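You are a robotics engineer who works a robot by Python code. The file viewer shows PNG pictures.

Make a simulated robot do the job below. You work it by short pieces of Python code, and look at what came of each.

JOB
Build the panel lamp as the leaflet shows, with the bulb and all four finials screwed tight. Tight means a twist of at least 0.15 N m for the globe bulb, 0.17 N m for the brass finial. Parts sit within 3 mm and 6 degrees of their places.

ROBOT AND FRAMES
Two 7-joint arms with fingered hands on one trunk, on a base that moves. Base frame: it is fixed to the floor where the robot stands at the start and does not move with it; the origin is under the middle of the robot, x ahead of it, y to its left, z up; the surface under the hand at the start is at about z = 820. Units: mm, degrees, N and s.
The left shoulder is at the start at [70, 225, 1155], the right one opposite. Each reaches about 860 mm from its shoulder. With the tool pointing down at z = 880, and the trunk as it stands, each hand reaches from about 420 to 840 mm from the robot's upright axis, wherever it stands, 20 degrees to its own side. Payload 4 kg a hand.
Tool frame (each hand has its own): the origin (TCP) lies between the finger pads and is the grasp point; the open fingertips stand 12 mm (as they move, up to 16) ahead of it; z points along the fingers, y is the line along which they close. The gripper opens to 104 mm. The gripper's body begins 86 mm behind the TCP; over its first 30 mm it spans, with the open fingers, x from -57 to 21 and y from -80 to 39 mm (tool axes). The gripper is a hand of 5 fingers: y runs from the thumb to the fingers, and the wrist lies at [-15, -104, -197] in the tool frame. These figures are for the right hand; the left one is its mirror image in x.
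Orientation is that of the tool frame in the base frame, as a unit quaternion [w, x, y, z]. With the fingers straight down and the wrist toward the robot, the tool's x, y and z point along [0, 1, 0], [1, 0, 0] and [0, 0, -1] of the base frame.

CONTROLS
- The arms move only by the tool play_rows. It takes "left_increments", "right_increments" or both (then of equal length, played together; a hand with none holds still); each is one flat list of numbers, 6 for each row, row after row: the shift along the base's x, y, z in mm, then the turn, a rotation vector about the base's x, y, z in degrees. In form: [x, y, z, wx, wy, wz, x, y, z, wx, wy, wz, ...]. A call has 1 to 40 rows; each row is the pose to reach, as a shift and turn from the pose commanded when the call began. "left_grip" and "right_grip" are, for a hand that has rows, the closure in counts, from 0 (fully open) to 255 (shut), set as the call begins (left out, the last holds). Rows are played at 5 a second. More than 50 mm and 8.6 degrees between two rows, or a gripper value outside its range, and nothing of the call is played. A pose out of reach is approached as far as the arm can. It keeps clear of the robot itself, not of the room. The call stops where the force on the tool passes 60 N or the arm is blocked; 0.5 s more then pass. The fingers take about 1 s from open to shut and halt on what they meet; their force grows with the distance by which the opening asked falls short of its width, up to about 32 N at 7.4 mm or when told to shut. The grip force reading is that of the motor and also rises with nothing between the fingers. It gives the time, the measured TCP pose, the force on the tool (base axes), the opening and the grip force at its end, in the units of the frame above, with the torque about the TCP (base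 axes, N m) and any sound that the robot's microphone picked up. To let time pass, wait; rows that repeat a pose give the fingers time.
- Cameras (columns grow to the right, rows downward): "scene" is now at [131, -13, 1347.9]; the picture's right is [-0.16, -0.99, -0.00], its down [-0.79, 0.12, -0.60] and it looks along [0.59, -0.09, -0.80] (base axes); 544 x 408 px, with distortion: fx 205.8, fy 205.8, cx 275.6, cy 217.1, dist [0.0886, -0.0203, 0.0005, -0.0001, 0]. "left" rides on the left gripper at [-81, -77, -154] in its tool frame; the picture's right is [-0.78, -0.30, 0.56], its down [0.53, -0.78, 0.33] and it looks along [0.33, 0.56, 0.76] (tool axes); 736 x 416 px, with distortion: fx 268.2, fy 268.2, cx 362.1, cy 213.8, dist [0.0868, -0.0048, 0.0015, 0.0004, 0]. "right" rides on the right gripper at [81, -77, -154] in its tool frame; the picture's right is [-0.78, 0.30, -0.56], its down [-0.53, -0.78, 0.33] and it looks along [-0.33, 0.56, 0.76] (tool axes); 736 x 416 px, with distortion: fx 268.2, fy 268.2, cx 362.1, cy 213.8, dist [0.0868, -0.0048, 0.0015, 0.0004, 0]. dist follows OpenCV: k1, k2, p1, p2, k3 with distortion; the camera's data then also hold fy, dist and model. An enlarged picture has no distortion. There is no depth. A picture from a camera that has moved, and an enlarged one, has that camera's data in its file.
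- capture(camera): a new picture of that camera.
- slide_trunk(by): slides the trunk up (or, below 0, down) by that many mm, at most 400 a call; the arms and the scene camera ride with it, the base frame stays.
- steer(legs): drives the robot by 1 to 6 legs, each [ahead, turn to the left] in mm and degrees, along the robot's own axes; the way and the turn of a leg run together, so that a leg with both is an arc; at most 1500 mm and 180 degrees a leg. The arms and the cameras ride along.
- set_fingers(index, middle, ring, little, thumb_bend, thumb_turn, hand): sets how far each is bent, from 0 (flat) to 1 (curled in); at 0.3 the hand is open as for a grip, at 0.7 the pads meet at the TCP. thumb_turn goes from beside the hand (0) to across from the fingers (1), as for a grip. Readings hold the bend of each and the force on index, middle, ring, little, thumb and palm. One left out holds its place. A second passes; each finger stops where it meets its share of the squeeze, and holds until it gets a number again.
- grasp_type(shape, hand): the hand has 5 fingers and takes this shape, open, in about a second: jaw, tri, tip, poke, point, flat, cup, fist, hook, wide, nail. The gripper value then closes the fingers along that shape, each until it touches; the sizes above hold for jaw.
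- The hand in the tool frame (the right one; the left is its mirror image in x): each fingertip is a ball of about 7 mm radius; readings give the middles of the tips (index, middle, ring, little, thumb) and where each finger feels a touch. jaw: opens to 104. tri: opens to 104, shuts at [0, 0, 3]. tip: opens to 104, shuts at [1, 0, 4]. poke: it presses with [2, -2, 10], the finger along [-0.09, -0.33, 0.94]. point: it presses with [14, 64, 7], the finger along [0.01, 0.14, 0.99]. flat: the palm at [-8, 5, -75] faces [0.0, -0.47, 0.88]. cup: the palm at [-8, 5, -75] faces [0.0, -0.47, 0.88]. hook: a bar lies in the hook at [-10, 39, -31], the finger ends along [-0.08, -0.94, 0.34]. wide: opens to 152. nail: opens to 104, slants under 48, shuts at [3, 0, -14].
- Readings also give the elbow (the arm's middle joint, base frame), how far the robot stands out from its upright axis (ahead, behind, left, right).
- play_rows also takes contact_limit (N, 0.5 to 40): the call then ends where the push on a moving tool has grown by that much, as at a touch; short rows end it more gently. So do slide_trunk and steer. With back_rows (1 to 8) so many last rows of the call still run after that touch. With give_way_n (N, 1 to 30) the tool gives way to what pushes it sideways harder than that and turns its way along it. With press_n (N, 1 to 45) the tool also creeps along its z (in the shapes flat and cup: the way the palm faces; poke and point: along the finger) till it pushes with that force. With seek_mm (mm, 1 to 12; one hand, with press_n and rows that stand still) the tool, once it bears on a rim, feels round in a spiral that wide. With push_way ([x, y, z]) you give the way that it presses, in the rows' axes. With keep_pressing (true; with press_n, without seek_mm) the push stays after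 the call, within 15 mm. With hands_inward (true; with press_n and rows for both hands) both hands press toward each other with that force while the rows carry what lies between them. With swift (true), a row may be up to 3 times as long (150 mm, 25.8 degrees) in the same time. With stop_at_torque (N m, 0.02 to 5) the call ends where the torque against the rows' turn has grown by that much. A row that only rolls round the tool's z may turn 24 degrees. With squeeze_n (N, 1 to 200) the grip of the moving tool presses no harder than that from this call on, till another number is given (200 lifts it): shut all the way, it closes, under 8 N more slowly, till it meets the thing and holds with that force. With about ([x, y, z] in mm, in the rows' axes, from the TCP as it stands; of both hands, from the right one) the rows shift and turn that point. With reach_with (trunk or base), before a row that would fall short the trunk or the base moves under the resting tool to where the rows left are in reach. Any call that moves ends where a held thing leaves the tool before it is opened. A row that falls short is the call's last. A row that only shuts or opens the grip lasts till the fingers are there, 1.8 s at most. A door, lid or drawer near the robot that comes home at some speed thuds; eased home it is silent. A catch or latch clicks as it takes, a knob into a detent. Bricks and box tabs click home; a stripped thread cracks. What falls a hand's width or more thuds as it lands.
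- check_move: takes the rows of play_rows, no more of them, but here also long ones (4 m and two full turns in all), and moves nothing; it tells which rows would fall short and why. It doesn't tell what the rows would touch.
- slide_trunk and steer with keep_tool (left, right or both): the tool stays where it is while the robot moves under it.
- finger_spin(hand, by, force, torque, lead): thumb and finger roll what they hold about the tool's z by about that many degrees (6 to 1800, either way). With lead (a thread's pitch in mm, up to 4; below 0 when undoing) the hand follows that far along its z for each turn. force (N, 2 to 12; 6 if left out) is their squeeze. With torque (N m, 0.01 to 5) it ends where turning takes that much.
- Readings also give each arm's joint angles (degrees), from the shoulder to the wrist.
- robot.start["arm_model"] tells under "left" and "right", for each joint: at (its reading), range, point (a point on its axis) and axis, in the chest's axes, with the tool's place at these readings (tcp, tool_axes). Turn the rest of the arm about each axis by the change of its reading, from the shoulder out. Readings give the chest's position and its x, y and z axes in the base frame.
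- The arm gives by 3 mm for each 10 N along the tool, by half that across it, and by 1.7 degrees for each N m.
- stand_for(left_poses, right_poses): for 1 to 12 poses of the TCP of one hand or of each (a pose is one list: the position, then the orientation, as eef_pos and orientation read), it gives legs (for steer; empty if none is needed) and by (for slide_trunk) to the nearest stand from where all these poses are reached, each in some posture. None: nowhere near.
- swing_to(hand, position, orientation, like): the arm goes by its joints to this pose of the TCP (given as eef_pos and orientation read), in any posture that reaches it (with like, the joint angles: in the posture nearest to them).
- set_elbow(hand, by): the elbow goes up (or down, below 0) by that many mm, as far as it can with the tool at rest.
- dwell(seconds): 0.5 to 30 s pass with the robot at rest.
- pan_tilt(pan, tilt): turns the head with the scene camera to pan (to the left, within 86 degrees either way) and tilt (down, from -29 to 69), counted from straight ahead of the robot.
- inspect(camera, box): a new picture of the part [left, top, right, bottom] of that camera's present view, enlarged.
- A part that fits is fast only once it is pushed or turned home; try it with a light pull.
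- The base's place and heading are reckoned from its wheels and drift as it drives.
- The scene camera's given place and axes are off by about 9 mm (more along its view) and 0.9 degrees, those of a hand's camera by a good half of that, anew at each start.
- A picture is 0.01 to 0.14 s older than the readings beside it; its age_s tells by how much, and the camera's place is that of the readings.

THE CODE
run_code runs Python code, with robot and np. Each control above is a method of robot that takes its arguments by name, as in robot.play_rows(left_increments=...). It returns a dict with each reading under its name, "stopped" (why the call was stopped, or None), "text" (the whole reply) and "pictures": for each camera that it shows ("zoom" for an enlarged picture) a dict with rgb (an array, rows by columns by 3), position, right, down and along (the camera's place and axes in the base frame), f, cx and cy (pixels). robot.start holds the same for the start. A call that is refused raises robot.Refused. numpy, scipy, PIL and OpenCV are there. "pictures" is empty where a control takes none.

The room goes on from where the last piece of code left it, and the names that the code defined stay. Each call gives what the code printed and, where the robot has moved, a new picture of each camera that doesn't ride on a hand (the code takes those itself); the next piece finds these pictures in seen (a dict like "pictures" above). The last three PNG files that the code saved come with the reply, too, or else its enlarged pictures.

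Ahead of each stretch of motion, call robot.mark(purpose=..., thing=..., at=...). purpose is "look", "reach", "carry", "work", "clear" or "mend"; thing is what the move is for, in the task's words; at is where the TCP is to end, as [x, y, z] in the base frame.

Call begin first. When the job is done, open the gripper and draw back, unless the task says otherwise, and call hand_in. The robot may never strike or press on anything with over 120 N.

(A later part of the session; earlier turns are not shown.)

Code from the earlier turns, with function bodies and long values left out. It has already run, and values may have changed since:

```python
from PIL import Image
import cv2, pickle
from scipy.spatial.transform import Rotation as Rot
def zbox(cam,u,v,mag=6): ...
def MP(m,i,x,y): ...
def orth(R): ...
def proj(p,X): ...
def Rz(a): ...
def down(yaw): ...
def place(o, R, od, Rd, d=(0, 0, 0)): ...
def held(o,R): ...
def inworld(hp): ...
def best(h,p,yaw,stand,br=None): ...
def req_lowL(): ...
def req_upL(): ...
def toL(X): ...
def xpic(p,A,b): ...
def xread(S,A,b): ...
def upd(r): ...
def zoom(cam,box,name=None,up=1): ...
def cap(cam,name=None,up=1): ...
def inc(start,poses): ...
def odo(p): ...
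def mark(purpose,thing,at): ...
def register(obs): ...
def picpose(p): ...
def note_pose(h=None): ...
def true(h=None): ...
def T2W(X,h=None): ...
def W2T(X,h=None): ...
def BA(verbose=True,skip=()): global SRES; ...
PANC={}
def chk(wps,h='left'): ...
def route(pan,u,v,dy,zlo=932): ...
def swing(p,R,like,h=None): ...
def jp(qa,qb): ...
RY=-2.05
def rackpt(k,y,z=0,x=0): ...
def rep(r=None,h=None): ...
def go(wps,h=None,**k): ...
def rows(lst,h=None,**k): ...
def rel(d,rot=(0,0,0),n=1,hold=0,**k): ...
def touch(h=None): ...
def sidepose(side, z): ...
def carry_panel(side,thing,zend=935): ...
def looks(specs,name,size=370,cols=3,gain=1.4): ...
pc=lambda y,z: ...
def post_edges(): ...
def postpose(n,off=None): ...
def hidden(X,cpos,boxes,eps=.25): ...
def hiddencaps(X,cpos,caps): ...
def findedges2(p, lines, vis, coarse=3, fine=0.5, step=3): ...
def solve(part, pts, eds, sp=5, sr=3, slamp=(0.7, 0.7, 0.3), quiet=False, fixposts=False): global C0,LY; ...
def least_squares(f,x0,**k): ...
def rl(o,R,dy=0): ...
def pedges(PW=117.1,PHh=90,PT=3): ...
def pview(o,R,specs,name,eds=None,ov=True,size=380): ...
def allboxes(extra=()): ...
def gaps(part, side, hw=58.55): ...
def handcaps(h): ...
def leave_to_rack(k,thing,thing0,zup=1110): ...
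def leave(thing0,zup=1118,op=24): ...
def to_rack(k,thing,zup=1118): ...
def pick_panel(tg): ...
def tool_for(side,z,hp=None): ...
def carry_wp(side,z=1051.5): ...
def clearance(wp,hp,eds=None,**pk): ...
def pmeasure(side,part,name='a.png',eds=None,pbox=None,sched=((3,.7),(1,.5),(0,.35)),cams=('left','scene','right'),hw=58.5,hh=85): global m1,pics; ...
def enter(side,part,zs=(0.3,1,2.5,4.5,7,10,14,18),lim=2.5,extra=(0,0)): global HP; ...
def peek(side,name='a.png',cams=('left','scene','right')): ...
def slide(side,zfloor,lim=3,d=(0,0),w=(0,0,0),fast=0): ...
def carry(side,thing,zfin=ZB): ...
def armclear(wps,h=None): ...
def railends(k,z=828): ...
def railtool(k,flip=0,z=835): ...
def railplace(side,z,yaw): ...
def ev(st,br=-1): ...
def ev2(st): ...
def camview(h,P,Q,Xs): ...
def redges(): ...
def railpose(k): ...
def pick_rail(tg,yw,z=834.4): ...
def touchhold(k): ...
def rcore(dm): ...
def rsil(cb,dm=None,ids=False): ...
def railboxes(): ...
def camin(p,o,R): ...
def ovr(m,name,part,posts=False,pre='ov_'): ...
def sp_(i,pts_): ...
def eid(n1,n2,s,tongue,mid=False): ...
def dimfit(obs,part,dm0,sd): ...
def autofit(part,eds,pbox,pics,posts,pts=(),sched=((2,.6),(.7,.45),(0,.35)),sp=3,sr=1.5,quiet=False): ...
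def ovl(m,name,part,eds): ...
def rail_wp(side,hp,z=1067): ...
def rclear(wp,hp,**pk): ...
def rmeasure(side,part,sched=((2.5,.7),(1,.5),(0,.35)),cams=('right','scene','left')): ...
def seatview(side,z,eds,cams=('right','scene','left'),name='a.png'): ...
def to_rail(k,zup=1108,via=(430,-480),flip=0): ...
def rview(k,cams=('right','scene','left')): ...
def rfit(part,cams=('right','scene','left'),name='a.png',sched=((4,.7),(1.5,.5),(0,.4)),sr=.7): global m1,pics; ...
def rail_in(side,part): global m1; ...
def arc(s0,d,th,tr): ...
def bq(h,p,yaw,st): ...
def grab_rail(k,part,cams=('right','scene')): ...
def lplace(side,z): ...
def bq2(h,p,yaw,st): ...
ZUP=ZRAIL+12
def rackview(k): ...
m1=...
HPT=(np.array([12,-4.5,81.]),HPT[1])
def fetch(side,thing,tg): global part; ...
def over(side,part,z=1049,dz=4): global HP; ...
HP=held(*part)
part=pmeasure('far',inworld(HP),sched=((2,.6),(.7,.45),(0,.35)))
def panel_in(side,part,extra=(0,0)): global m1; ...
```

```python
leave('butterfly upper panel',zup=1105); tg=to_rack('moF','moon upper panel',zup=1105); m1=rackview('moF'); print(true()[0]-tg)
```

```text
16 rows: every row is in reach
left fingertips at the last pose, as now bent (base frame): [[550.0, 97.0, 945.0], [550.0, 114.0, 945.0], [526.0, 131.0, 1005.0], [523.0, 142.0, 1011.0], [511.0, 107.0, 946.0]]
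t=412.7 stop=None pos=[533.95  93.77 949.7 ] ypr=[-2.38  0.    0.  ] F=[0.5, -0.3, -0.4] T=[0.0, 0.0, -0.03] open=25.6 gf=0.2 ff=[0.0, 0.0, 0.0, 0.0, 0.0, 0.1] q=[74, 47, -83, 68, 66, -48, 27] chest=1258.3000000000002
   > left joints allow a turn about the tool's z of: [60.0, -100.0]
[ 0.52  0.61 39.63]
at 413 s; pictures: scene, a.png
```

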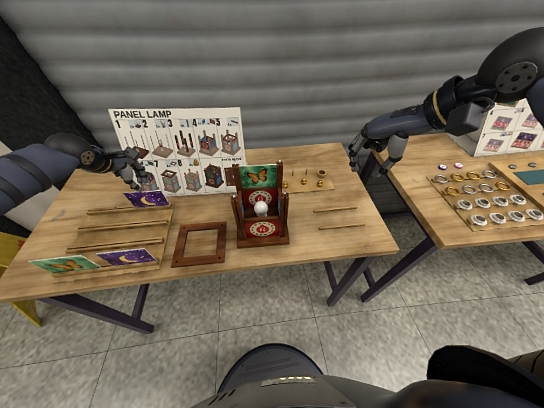

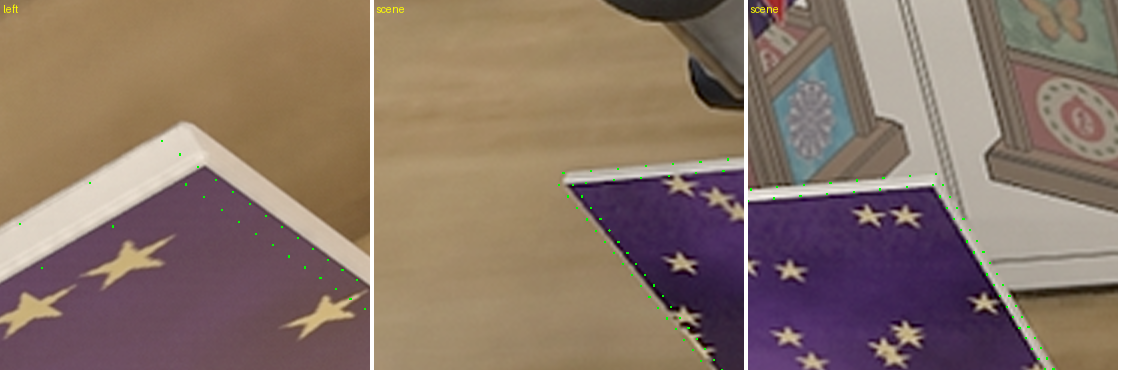

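```python
fetch('left','moon upper panel',tg+[0,-1,0])
def rectify(cam,o,R,face,name,up=3):
    f=cap(cam); u,v=proj(f,o+R@[0,0,45]); p=zbox(cam,u,v,2.5)
    ys,zs=np.meshgrid(np.linspace(60,-60,120*up)*(1 if face<0 else -1),np.linspace(92,-2,94*up)); X=o+np.stack([np.full(ys.shape,face*1.5),ys,zs],-1).reshape(-1,3)@R.T
    q=proj(p,X).reshape(*ys.shape,2).astype('float32'); im=cv2.remap(np.asarray(p['rgb']),q[...,0],q[...,1],cv2.INTER_CUBIC); return np.clip((im/255.)**(1/1.4)*255,0,255).astype('uint8')
Image.fromarray(np.concatenate([rectify('right',*part,1,''),rectify('left',*part,-1,''),rectify('scene',PANC['moN']-[0,0,90],Rz(RY),-1,'')],1)).save('b.png')
```

```text
t=413.6 stop=None pos=[532.03  91.59 907.4 ] ypr=[-1.73  0.09  0.24] F=[-0.6, 0.1, 0.2] T=[-0.01, 0.02, -0.01] open=25.6 gf=0.1 ff=[0.1, 0.0, 0.1, 0.0, 0.0, 0.0] q=[72, 45, -86, 66, 64, -43, 29] chest=1256.5000000000002
   > left joints allow a turn about the tool's z of: [50.0, -90.0]
t=415.9 stop=None pos=[532.23  91.68 907.8 ] ypr=[-1.73  0.08  0.08] F=[0.3, 0.4, 0.1] T=[-0.02, 0.02, 0.0] open=1.6 gf=7.1 ff=[2.2, 3.2, 0.0, 0.0, 5.3, 0.1] q=[72, 45, -86, 66, 64, -43, 29] chest=1256.5000000000002
   > left joints allow a turn about the tool's z of: [50.0, -90.0]
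['left_fingertips: [[-8.3, 3.8, 4.2], [8.9, 3.8, 3.9], [24.8, -6.5, -62.8], [35.7, -8.6, -68.5], [0.0, -9.6, 1.7]]', 'left_touch: [[-8.6, -1.5, 4.0], [9.1, -0.8, 4.3], -, -, [0.1, -3.9, 2.9]]']
18 rows: every row is in reach
left fingertips at the last pose, as now bent (base frame): [[380.0, -208.0, 1144.0], [397.0, -209.0, 1145.0], [414.0, -197.0, 1211.0], [425.0, -197.0, 1216.0], [390.0, -195.0, 1146.0]]
22
t=420.0 stop=None pos=[ 386.12 -215.11 1148.1 ] ypr=[-95.53  -2.3   -0.11] F=[-0.5, 0.2, -0.6] T=[0.0, 0.02, -0.06] open=1.3 gf=7.5 ff=[2.6, 3.4, 0.0, 0.0, 5.8, 0.0] q=[87, 26, -70, 78, 110, -79, -43] chest=1258.1000000000001
   > left joints allow a turn about the tool's z of: [70.0, -230.0]
['left_fingertips: [[-8.3, 3.8, 4.2], [7.6, 4.8, 2.1], [25.1, -3.5, -64.4], [37.1, -6.1, -71.6], [-1.0, -10.1, 2.1]]', 'left_touch: [[-9.1, -1.1, 2.9], [8.1, -1.0, 4.3], -, -, [0.9, -3.8, 2.8]]']
lamp [ 395.32 -280.48] -3.94 posts {'FL': [0.0, 0.1, -0.6], 'FR': [-0.0, -0.0, 0.6], 'NL': [-0.1, -0.1, -0.2], 'NR': [-0.0, -0.0, 0.0]} 
 views [('left', [-0.35, 0.18, 0.16, 0.14, -0.01, -0.03]), ('right', [-1.01, -1.23, 0.03, 0.02, 0.02, 0.01]), ('scene', [0.09, 0.07, 0.21, -0.01, -0.01, 0.01])]
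 edges {('left', 'part'): (266, 0.16), ('left', 'FL'): (104, 0.06), ('left', 'NL'): (168, 0.06), ('right', 'part'): (95, 0.05), ('right', 'FL'): (113, 0.09), ('right', 'NL'): (164, 0.05), ('scene', 'part'): (526, 0.11), ('scene', 'FL'): (160, 0.18), ('scene', 'NL'): (69, 0.1)}
part in lamp [  -2.41   70.04 1069.01] rot [2.19 0.73 0.64]
FL across -5.57  room 3.36  height 22.52
NL across -4.47  room -1.44  height 23.98
hold [10.34 -8.53 79.3 ]
at 420 s; pictures: scene, a.png, ov_a.png, b.png
```

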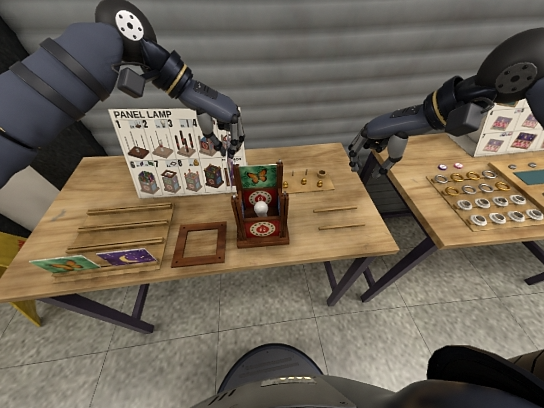

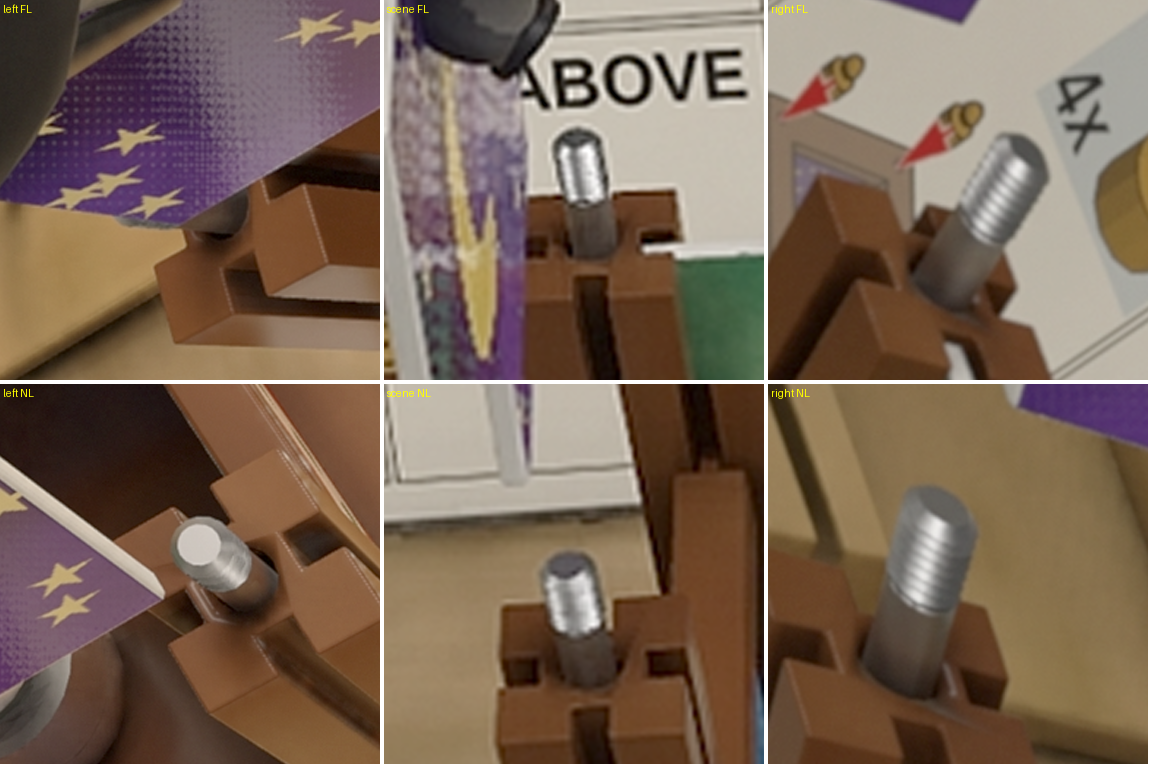

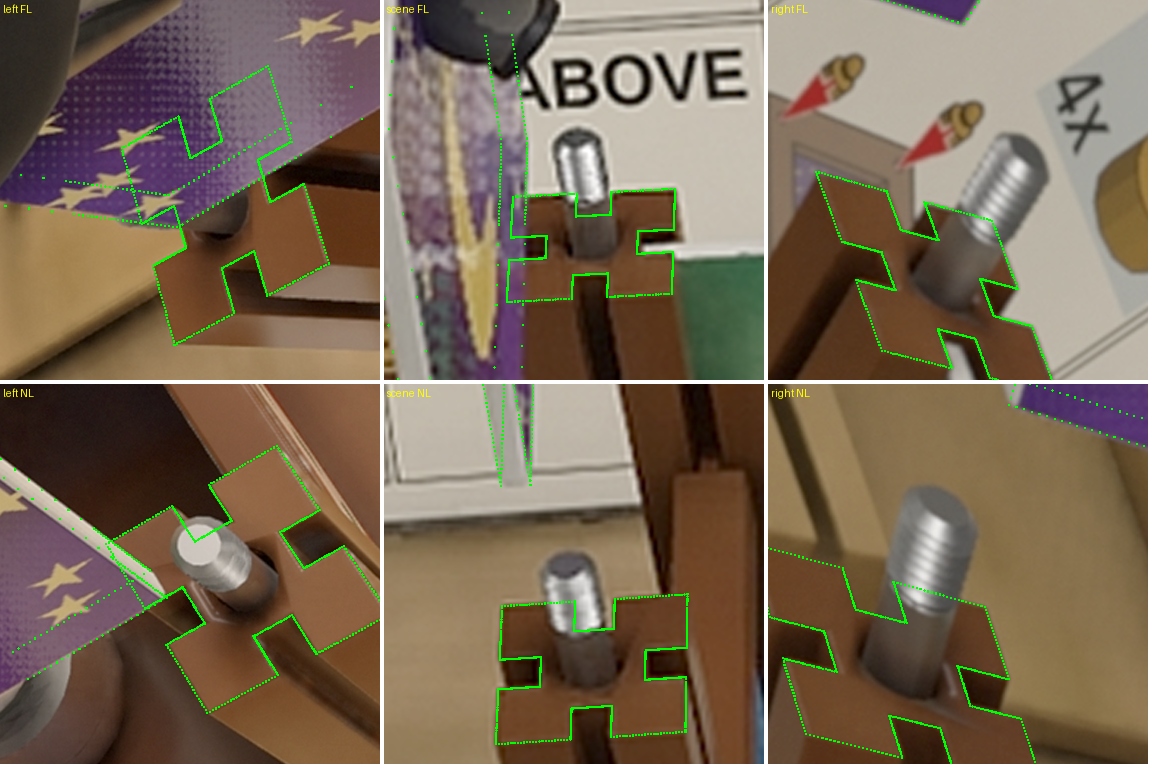

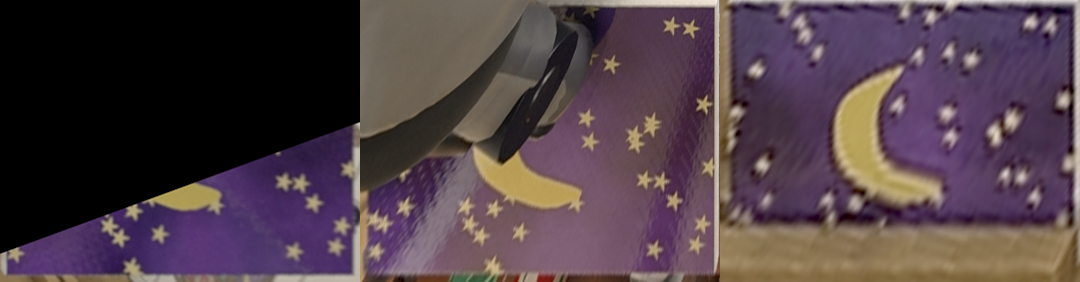

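```python
over('left',part); part=pmeasure('left',inworld(HP),sched=((2,.6),(.7,.45),(0,.35)))
```

```text
t=421.0 stop=None pos=[ 388.21 -215.43 1126.  ] ypr=[-96.22  -4.51  -0.54] F=[0.0, 0.3, -0.4] T=[0.01, 0.0, 0.04] open=1.3 gf=7.0 ff=[2.6, 3.1, 0.1, 0.0, 5.8, 0.1] q=[85, 27, -70, 79, 111, -76, -46] chest=1254.1000000000001
   > left joints allow a turn about the tool's z of: [110.0, -230.0]
lamp [ 395.21 -280.33] -3.93 posts {'FL': [-0.0, 0.1, -0.7], 'FR': [-0.0, -0.0, 0.2], 'NL': [-0.0, -0.1, -0.1], 'NR': [-0.0, -0.0, 0.0]} 
 views [('left', [0.16, 0.28, 0.53, 0.13, 0.05, 0.02]), ('right', [-1.09, -1.0, -0.01, -0.02, 0.02, 0.0]), ('scene', [0.07, 0.05, 0.12, -0.01, -0.01, 0.0])]
 edges {('left', 'part'): (259, 0.17), ('left', 'FL'): (108, 0.05), ('left', 'NL'): (186, 0.06), ('right', 'part'): (97, 0.08), ('right', 'FL'): (87, 0.11), ('right', 'NL'): (153, 0.06), ('scene', 'part'): (495, 0.11), ('scene', 'FL'): (96, 0.14), ('scene', 'NL'): (107, 0.1)}
part in lamp [  -0.52   65.31 1048.09] rot [ 0.12  0.22 -0.34]
FL across 0.19  room 1.41  height 2.11
NL across -0.76  room 0.41  height 2.55
hold [10.31 -8.57 79.33]
at 421 s; pictures: scene, a.png, ov_a.png
```

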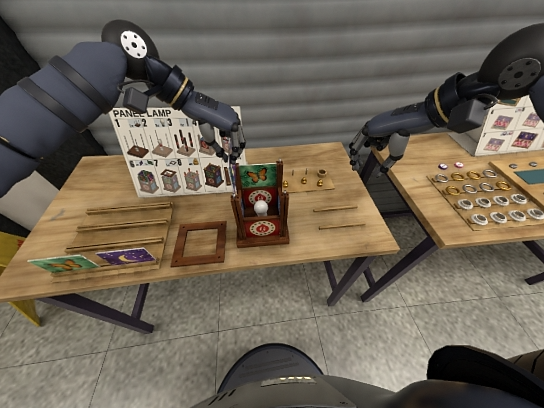

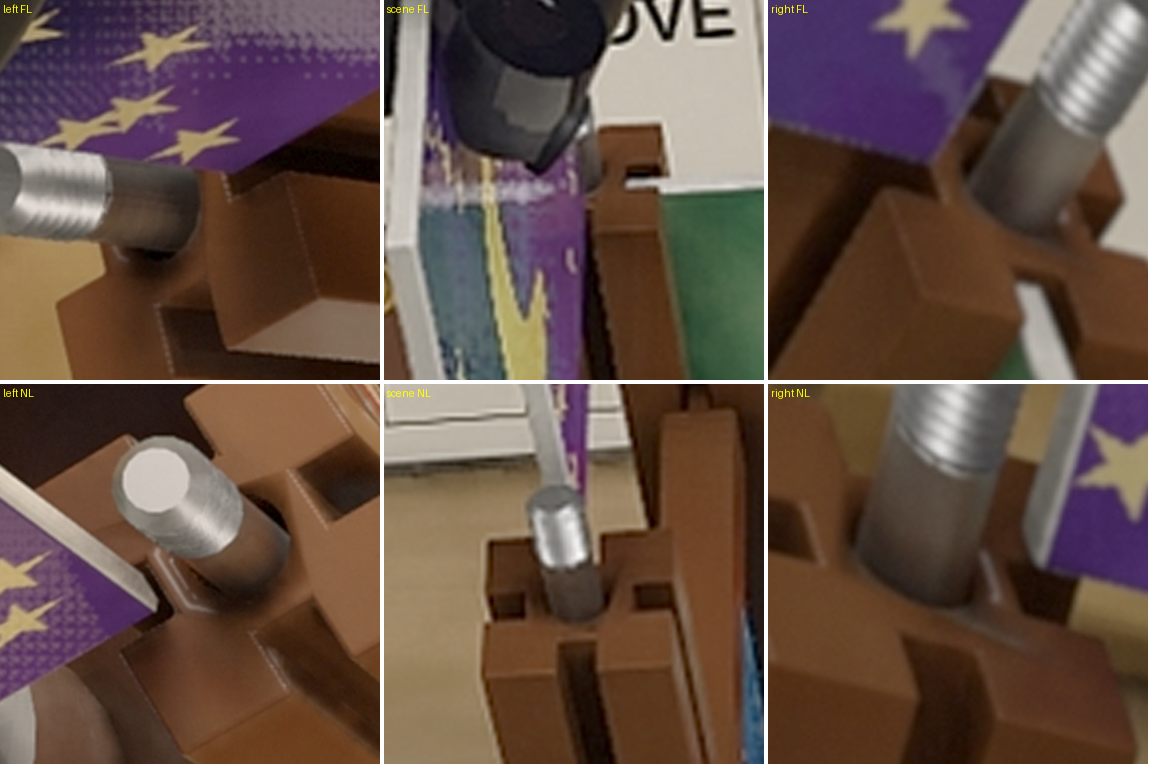

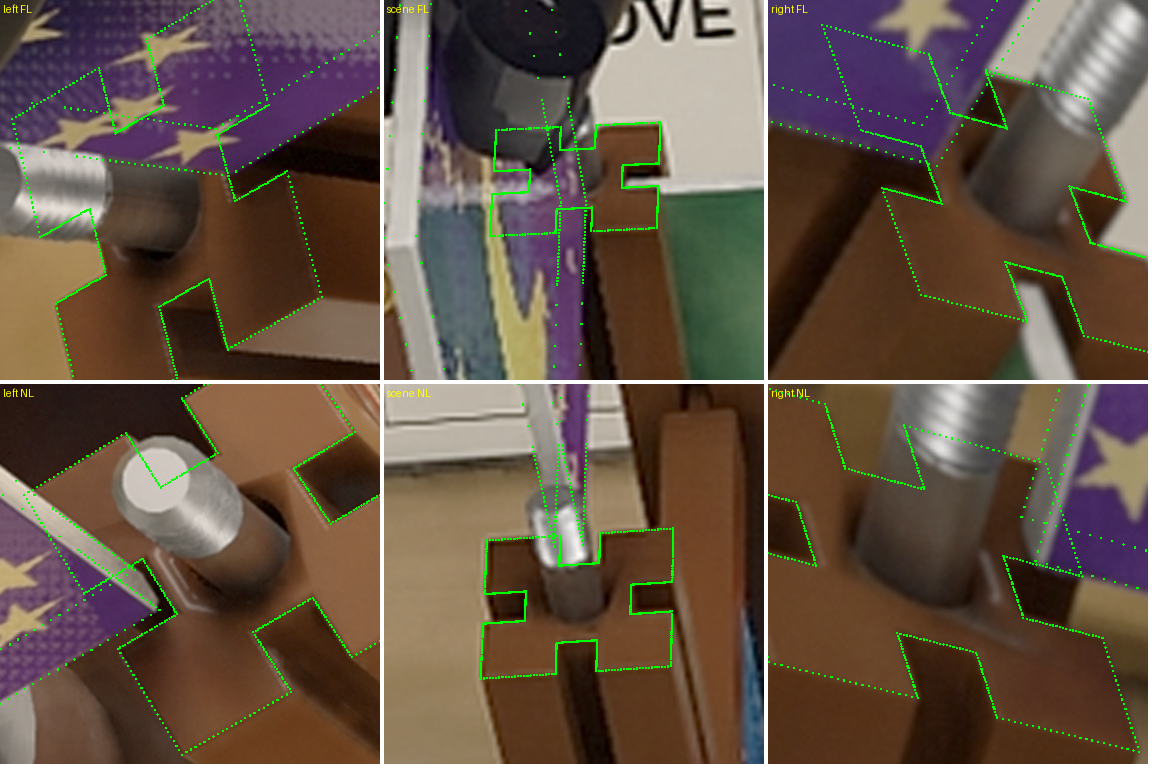

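```python
panel_in('left',part)
```

```text
FL across 0.19  room 1.41  height 2.11
NL across -0.76  room 0.41  height 2.55
shift [ 0.49 -0.41  0.  ] yaw 0.47
t=423.0 stop=None pos=[ 389.09 -217.54 1111.1 ] ypr=[-95.88  -4.39  -0.56] F=[0.2, -0.5, -0.7] T=[0.0, -0.01, 0.01] open=1.3 gf=6.8 ff=[2.5, 3.3, 0.0, 0.0, 5.8, 0.0] q=[83, 27, -71, 79, 110, -74, -46] chest=1254.1000000000001
   > left joints allow a turn about the tool's z of: [110.0, -220.0]
part in lamp [   1.59   64.31 1031.11] rot [-0.03  0.22  0.2 ]
['left_fingertips: [[-8.3, 3.8, 4.2], [7.6, 4.8, 2.1], [25.1, -3.5, -64.4], [37.1, -6.1, -71.6], [-1.0, -10.1, 2.1]]', 'left_touch: [[-9.2, -1.9, 3.2], [7.4, -0.4, 2.7], -, -, [-0.3, -3.9, 2.9]]']
t=427.5 stop=stopped in row 19 (left hand): the force on the tool changed by as much as was asked; the commanded pose now lies on the row's line, as far along as the tool got pos=[ 389.01 -215.94 1034.  ] ypr=[-95.76  -4.29  -0.68] F=[0.8, -0.3, 0.7] T=[-0.05, -0.01, -0.01] open=1.7 gf=7.2 ff=[2.5, 3.6, 0.0, 0.1, 6.2, 0.1] q=[76, 28, -74, 80, 106, -69, -50] chest=1253.4000000000003
   > left joints allow a turn about the tool's z of: [120.0, -210.0]
   > stopped in row 19 (left hand): the force on the tool changed by as much as was asked; the commanded pose now lies on the row's line, as far along as the tool got
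part in lamp [  1.14  65.06 954.92] rot [0.05 0.15 0.24]
at 427 s; pictures: scene, b.png, a.png
```

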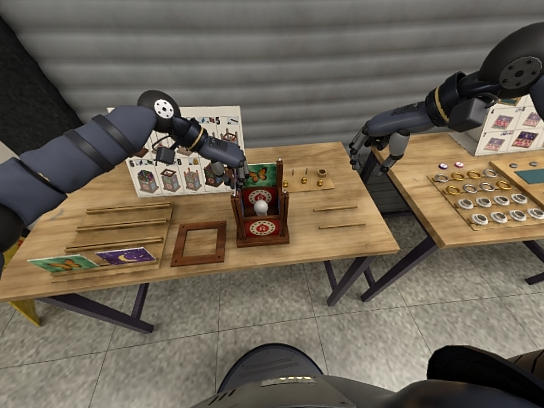

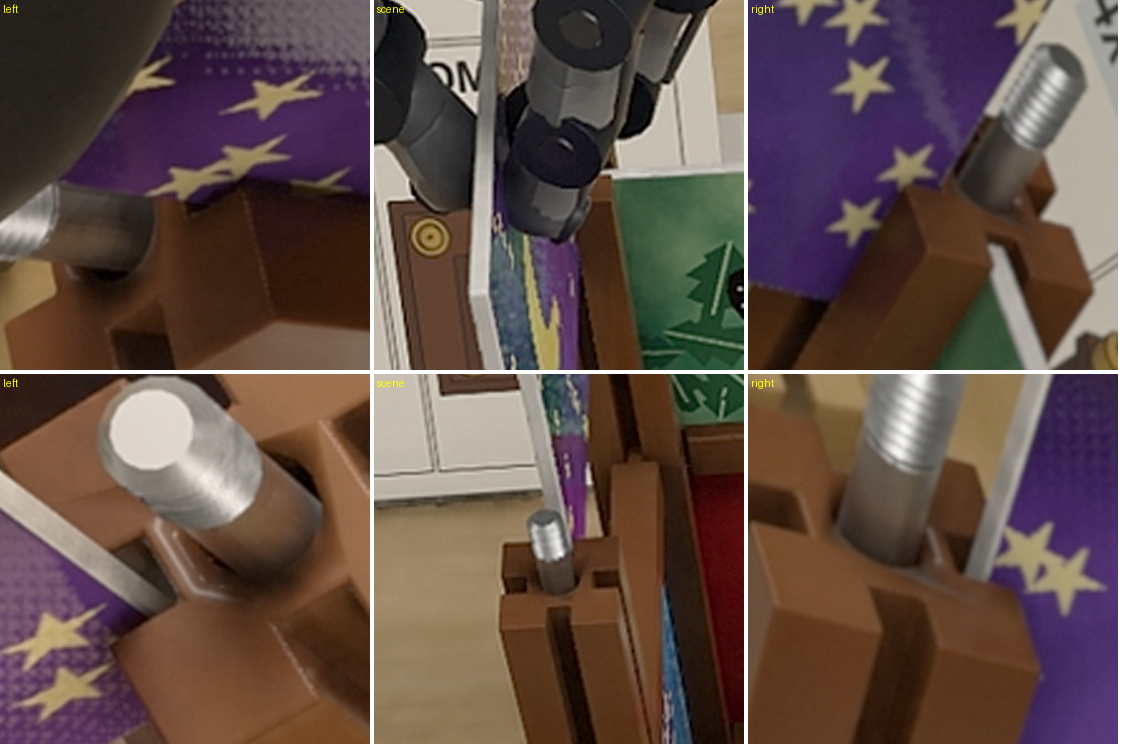

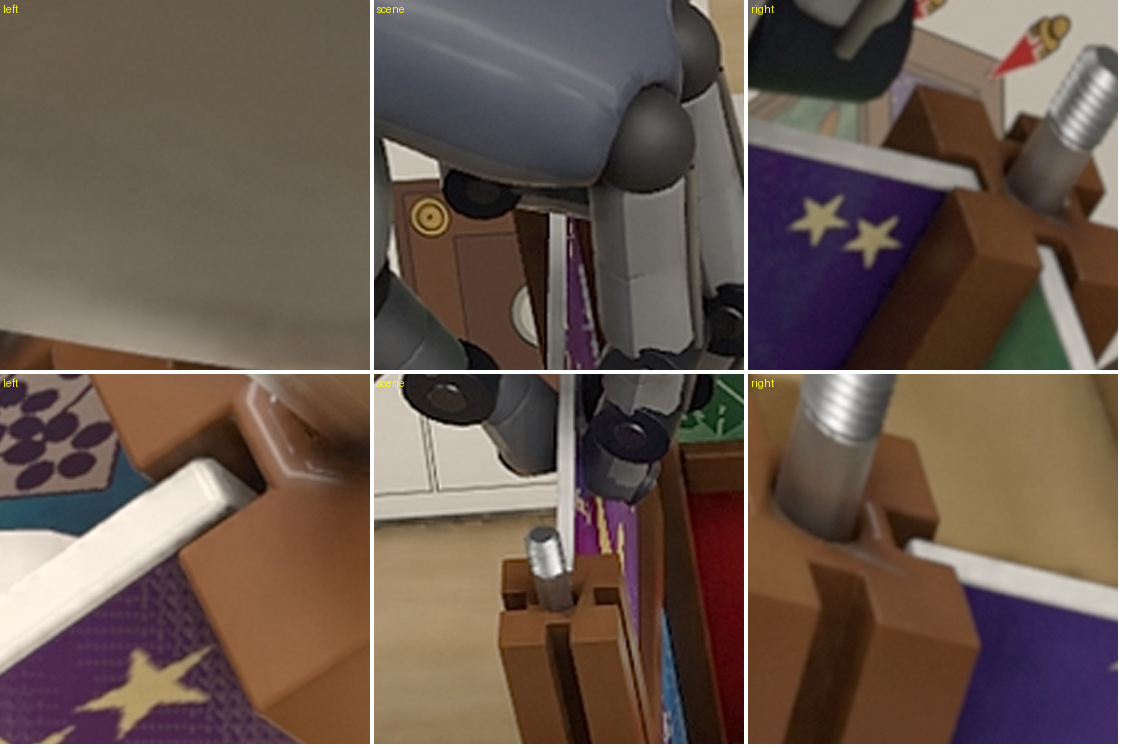

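```python
leave('moon upper panel',zup=1105); tg=to_rack('moN','moon upper panel',zup=1105); m1=rackview('moN'); print(true()[0]-tg)
```

```text
20 rows: every row is in reach
left fingertips at the last pose, as now bent (base frame): [[325.0, 101.0, 946.0], [326.0, 118.0, 947.0], [300.0, 135.0, 1006.0], [299.0, 147.0, 1013.0], [286.0, 111.0, 947.0]]
t=433.8 stop=None pos=[307.52 101.83 950.7 ] ypr=[-2.06  0.    0.  ] F=[-0.5, 0.4, 0.4] T=[0.02, 0.0, 0.0] open=23.8 gf=0.1 ff=[0.1, 0.1, 0.0, 0.1, 0.1, 0.1] q=[65, 81, -84, 122, 46, -50, 55] chest=1254.4000000000003
   > left joints allow a turn about the tool's z of: [210.0, -120.0]
[ 0.06  0.14 40.93]
at 434 s; pictures: scene, a.png
```

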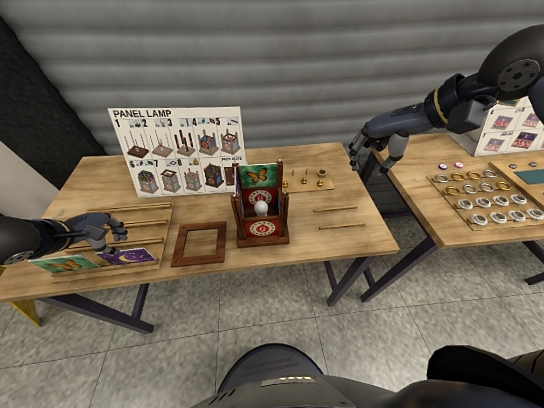

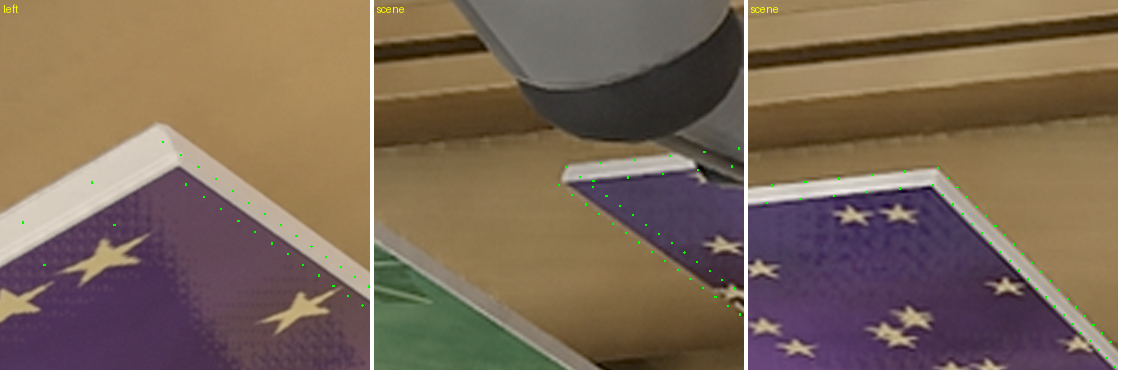

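```python
HPT=(np.array([11.3,-5.3,80.6]),orth(3*HPT[1]+HP[1]))
fetch('right','moon upper panel',tg+[.5,0,0])
```

```text
t=434.9 stop=None pos=[309.12 101.52 908.3 ] ypr=[-2.06  0.    0.  ] F=[-0.6, -0.6, -0.4] T=[0.02, -0.03, -0.02] open=23.8 gf=0.0 ff=[0.0, 0.0, 0.0, 0.0, 0.1, 0.0] q=[68, 79, -94, 119, 39, -46, 61] chest=1250.4000000000003
   > left joints allow a turn about the tool's z of: [20.0, -130.0]
t=436.8 stop=None pos=[309.42 101.51 908.4 ] ypr=[-2.06 -0.08 -0.08] F=[0.4, -0.3, -0.1] T=[-0.03, -0.01, 0.01] open=0.0 gf=6.5 ff=[4.9, 2.2, 0.0, 0.0, 7.1, 0.0] q=[68, 79, -94, 119, 39, -46, 61] chest=1250.4000000000003
   > left joints allow a turn about the tool's z of: [20.0, -130.0]
['left_fingertips: [[-8.5, 6.0, 5.2], [8.9, 6.4, 3.1], [25.2, -6.2, -62.8], [35.6, -7.6, -68.0], [-0.2, -6.8, 3.4]]', 'left_touch: [[-7.9, 0.7, 5.3], [9.2, 1.0, 2.8], -, -, [0.2, -2.0, 3.4]]']
19 rows: every row is in reach
left fingertips at the last pose, as now bent (base frame): [[372.0, -340.0, 1142.0], [390.0, -343.0, 1144.0], [406.0, -327.0, 1209.0], [417.0, -328.0, 1215.0], [382.0, -328.0, 1143.0]]
23
t=441.1 stop=None pos=[ 378.74 -346.74 1146.9 ] ypr=[-95.87  -2.57  -0.77] F=[-0.5, -0.8, -0.1] T=[0.04, 0.03, 0.03] open=0.0 gf=7.7 ff=[4.5, 3.0, 0.0, 0.1, 7.3, 0.1] q=[90, 8, -74, 68, 107, -73, -37] chest=1250.4000000000003
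   > left joints allow a turn about the tool's z of: [50.0, -160.0]
['left_fingertips: [[-9.2, 4.7, 3.6], [9.6, 8.0, 4.3], [25.7, -3.4, -65.8], [36.7, -5.4, -69.9], [-0.2, -6.8, 3.4]]', 'left_touch: [[-8.3, 0.0, 3.8], [8.9, 2.9, 3.5], -, -, [-0.3, -2.0, 4.0]]']
lamp [ 394.87 -280.37] -4.03 posts {'FL': [-0.0, 0.0, -0.3], 'FR': [-0.0, -0.0, 1.3], 'NL': [-0.0, -0.0, -0.0], 'NR': [-0.0, 0.0, -1.0]} 
 views [('left', [-0.38, 0.45, -0.07, -0.01, 0.0, -0.02]), ('right', [-0.79, -0.57, -0.32, -0.02, 0.04, -0.02]), ('scene', [0.08, 0.01, 0.08, -0.0, -0.0, 0.01])]
 edges {('left', 'part'): (129, 0.16), ('left', 'FR'): (129, 0.06), ('left', 'NR'): (186, 0.06), ('right', 'part'): (71, 0.15), ('right', 'FR'): (93, 0.06), ('right', 'NR'): (148, 0.07), ('scene', 'part'): (180, 0.27), ('scene', 'FR'): (107, 0.15), ('scene', 'NR'): (63, 0.1)}
part in lamp [   4.93  -65.59 1066.98] rot [-0.81 -0.49 -1.86]
FR across 2.34  room -4.01  height 21.73
NR across -1.38  room 5.88  height 20.70
hold [13.68 -5.46 79.92]
at 441 s; pictures: scene, a.png, ov_a.png
```

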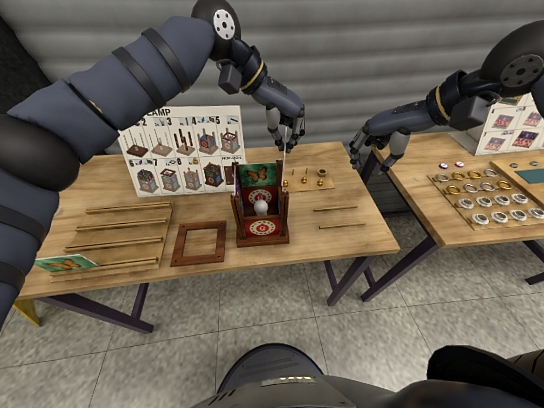

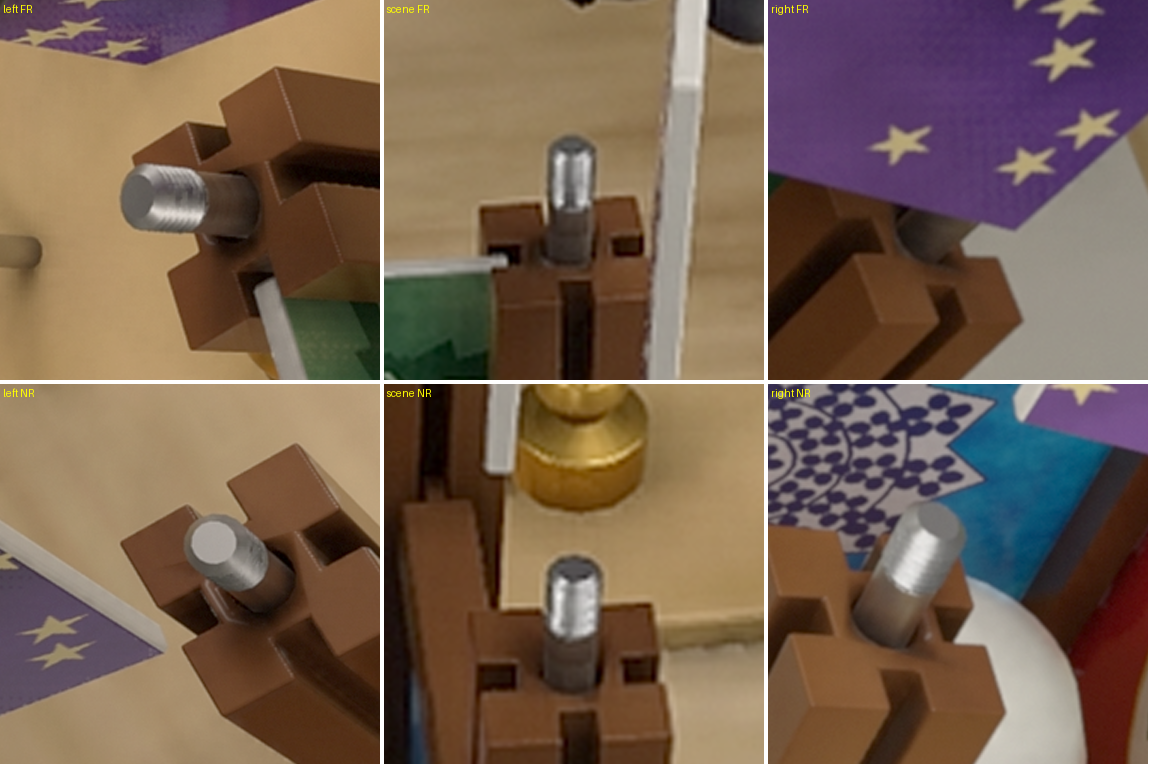

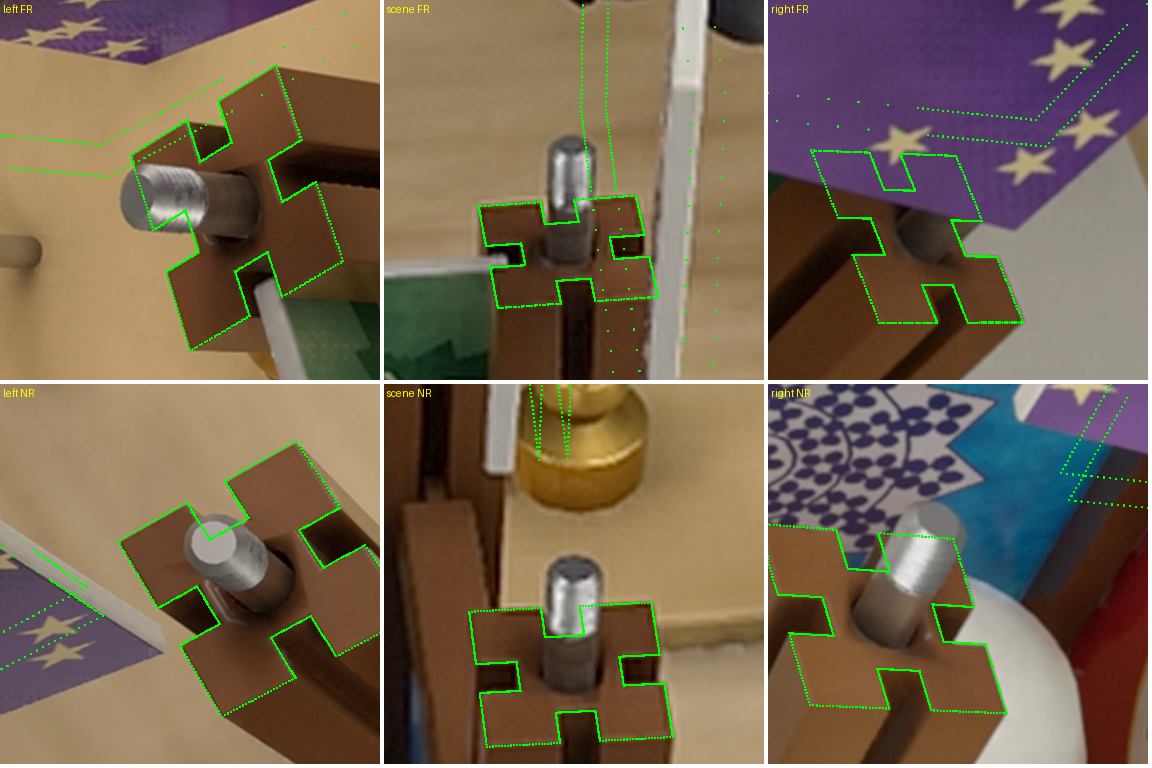

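```python
pk=[('part',(-1.6,58.3,0),MP(m1,0,148,64)),('part',(-1.6,-58.3,0),MP(m1,3,164,652)),('part',(1.6,58.3,0),MP(m1,2,1016,230)),('part',(1.6,-58.3,0),MP(m1,5,1027,422)),('part',(0,-58.5,0),MP(m1,4,499,472)),('part',(0,-58.5,90),MP(m1,1,686,87))]
g=solve(part,pk,[],sp=10,sr=6,slamp=(.05,.05,.02),quiet=True); rl(*g,-90)
part=pmeasure('right',g,sched=((1.5,.6),(.7,.45),(0,.35))); print(np.degrees(Rot.from_matrix(down(0)@held(*part)[1]).as_rotvec()))
```

```text
part in lamp [   1.68  -66.83 1065.44] rot [ 1.64  1.52 -9.15]
lamp [ 395.16 -280.53] -4.06 posts {'FL': [-0.0, 0.0, -0.1], 'FR': [0.2, -0.0, 1.1], 'NL': [-0.0, -0.0, -0.0], 'NR': [-0.2, 0.0, -1.1]} 
 views [('left', [-0.52, 0.36, 0.73, 0.09, -0.05, -0.02]), ('right', [-1.56, -1.58, 0.55, 0.07, 0.06, -0.07]), ('scene', [0.13, 0.08, 0.22, -0.01, -0.01, 0.01])]
 edges {('left', 'part'): (263, 0.06), ('left', 'FR'): (152, 0.06), ('left', 'NR'): (181, 0.04), ('right', 'part'): (214, 0.11), ('right', 'FR'): (87, 0.08), ('right', 'NR'): (145, 0.1), ('scene', 'part'): (573, 0.14), ('scene', 'FR'): (160, 0.2), ('scene', 'NR'): (70, 0.18)}
part in lamp [   0.2   -66.69 1067.15] rot [ 1.58  1.58 -9.26]
FR across 10.95  room 1.73  height 19.65
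NR across -7.80  room 2.12  height 23.12
hold [ 9.3  -4.06 80.55]
[-2.82  4.06 -7.44]
at 441 s; pictures: a.png, ov_a.png
```

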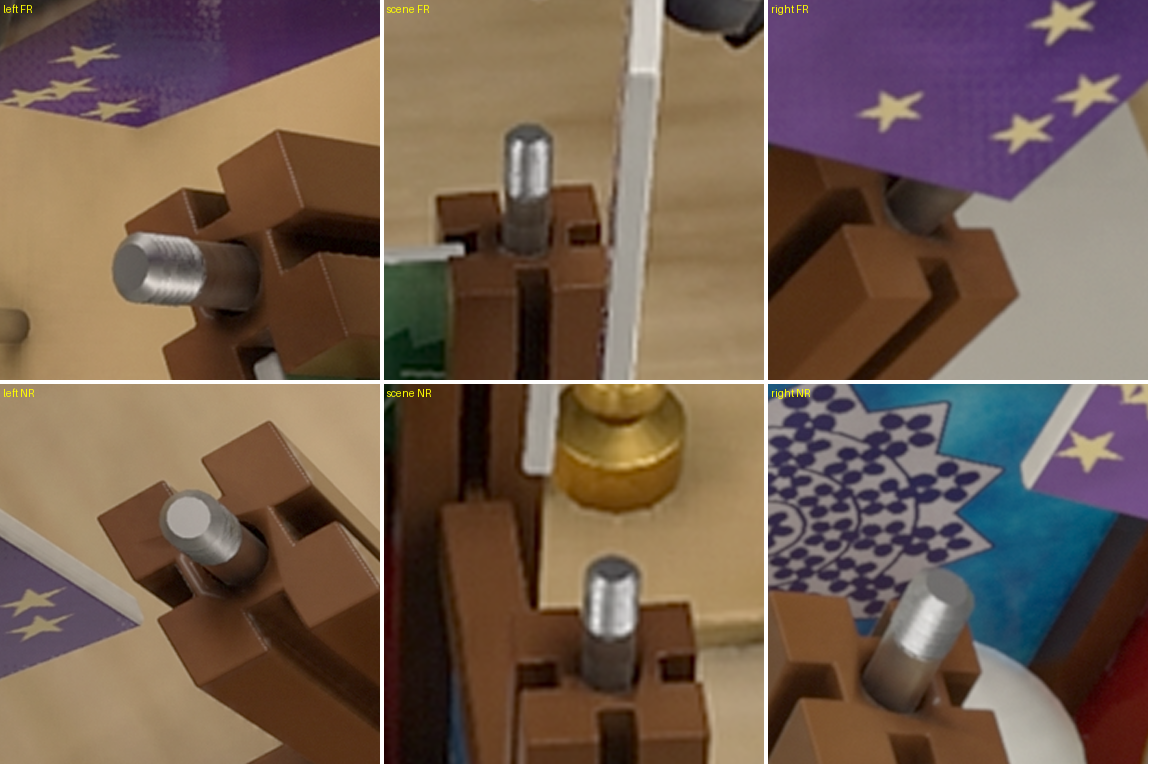

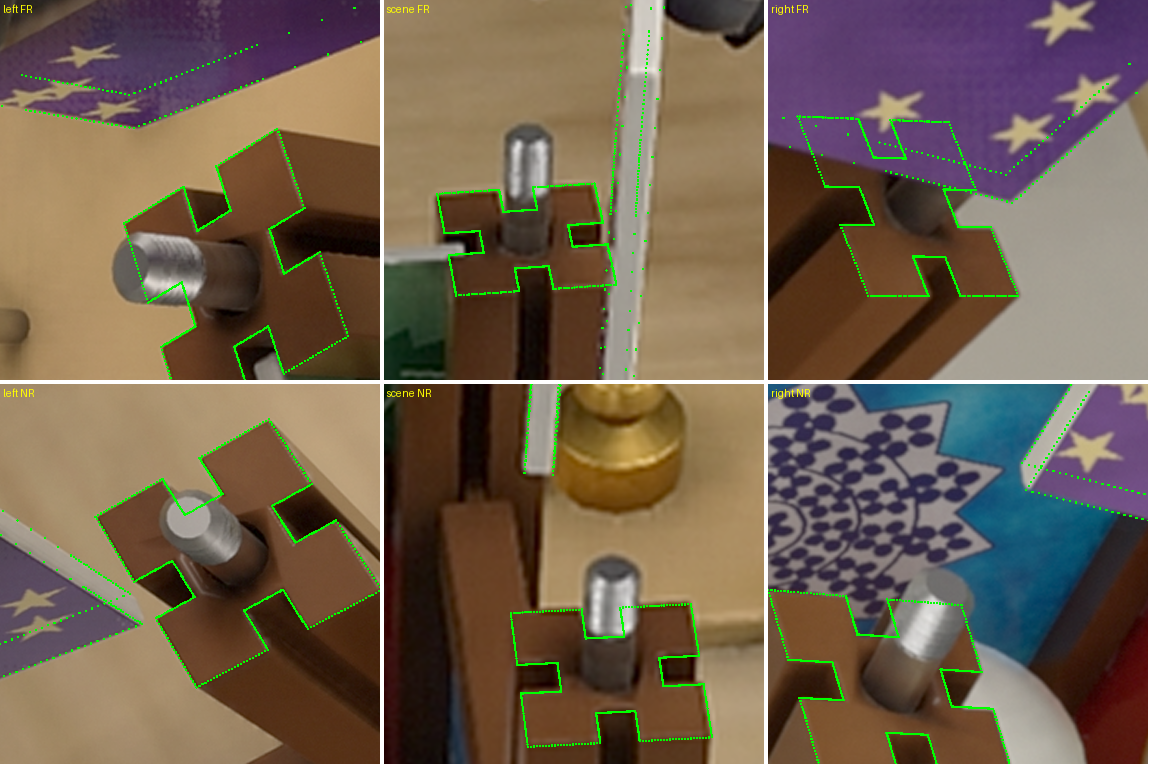

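```python
over('right',part,dz=1); touch(); part=pmeasure('right',inworld(HP),sched=((2.5,.6),(.7,.45),(0,.35)))
```

```text
t=442.5 stop=None pos=[ 376.08 -343.31 1129.6 ] ypr=[-86.7   -4.3   -2.51] F=[0.3, 0.1, -0.3] T=[0.0, 0.0, 0.02] open=0.0 gf=7.2 ff=[4.4, 3.0, 0.1, 0.0, 7.3, 0.0] q=[88, 14, -76, 79, 100, -64, -24] chest=1250.4000000000003
   > left joints allow a turn about the tool's z of: [70.0, -160.0]
['left_fingertips: [[-9.2, 4.7, 3.6], [9.6, 8.0, 4.3], [25.7, -3.4, -65.8], [36.7, -5.4, -69.9], [-0.2, -6.8, 3.4]]', 'left_touch: [[-7.7, -0.4, 4.3], [9.4, 3.9, 4.0], -, -, [0.1, -2.3, 3.6]]']
lamp [ 395.12 -280.34] -4.06 posts {'FL': [-0.0, 0.0, -0.0], 'FR': [0.3, -0.0, 1.2], 'NL': [-0.0, -0.0, -0.0], 'NR': [-0.3, 0.1, -0.8]} 
 views [('left', [-0.33, 0.14, -0.11, 0.05, 0.04, -0.06]), ('right', [-1.58, -1.32, 0.73, -0.03, 0.05, -0.05]), ('scene', [0.12, 0.07, 0.2, -0.01, -0.01, 0.01])]
 edges {('left', 'part'): (248, 0.08), ('left', 'FR'): (48, 0.07), ('left', 'NR'): (193, 0.06), ('right', 'part'): (235, 0.1), ('right', 'FR'): (74, 0.07), ('right', 'NR'): (138, 0.08), ('scene', 'part'): (513, 0.12), ('scene', 'FR'): (86, 0.15), ('scene', 'NR'): (114, 0.13)}
part in lamp [  -3.11  -64.85 1047.49] rot [-0.21  0.37 -0.02]
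FR across -0.29  room 4.28  height 1.35
NR across -0.19  room -1.94  height 2.11
hold [ 9.12 -4.34 80.42]
at 443 s; pictures: scene, a.png, ov_a.png
```

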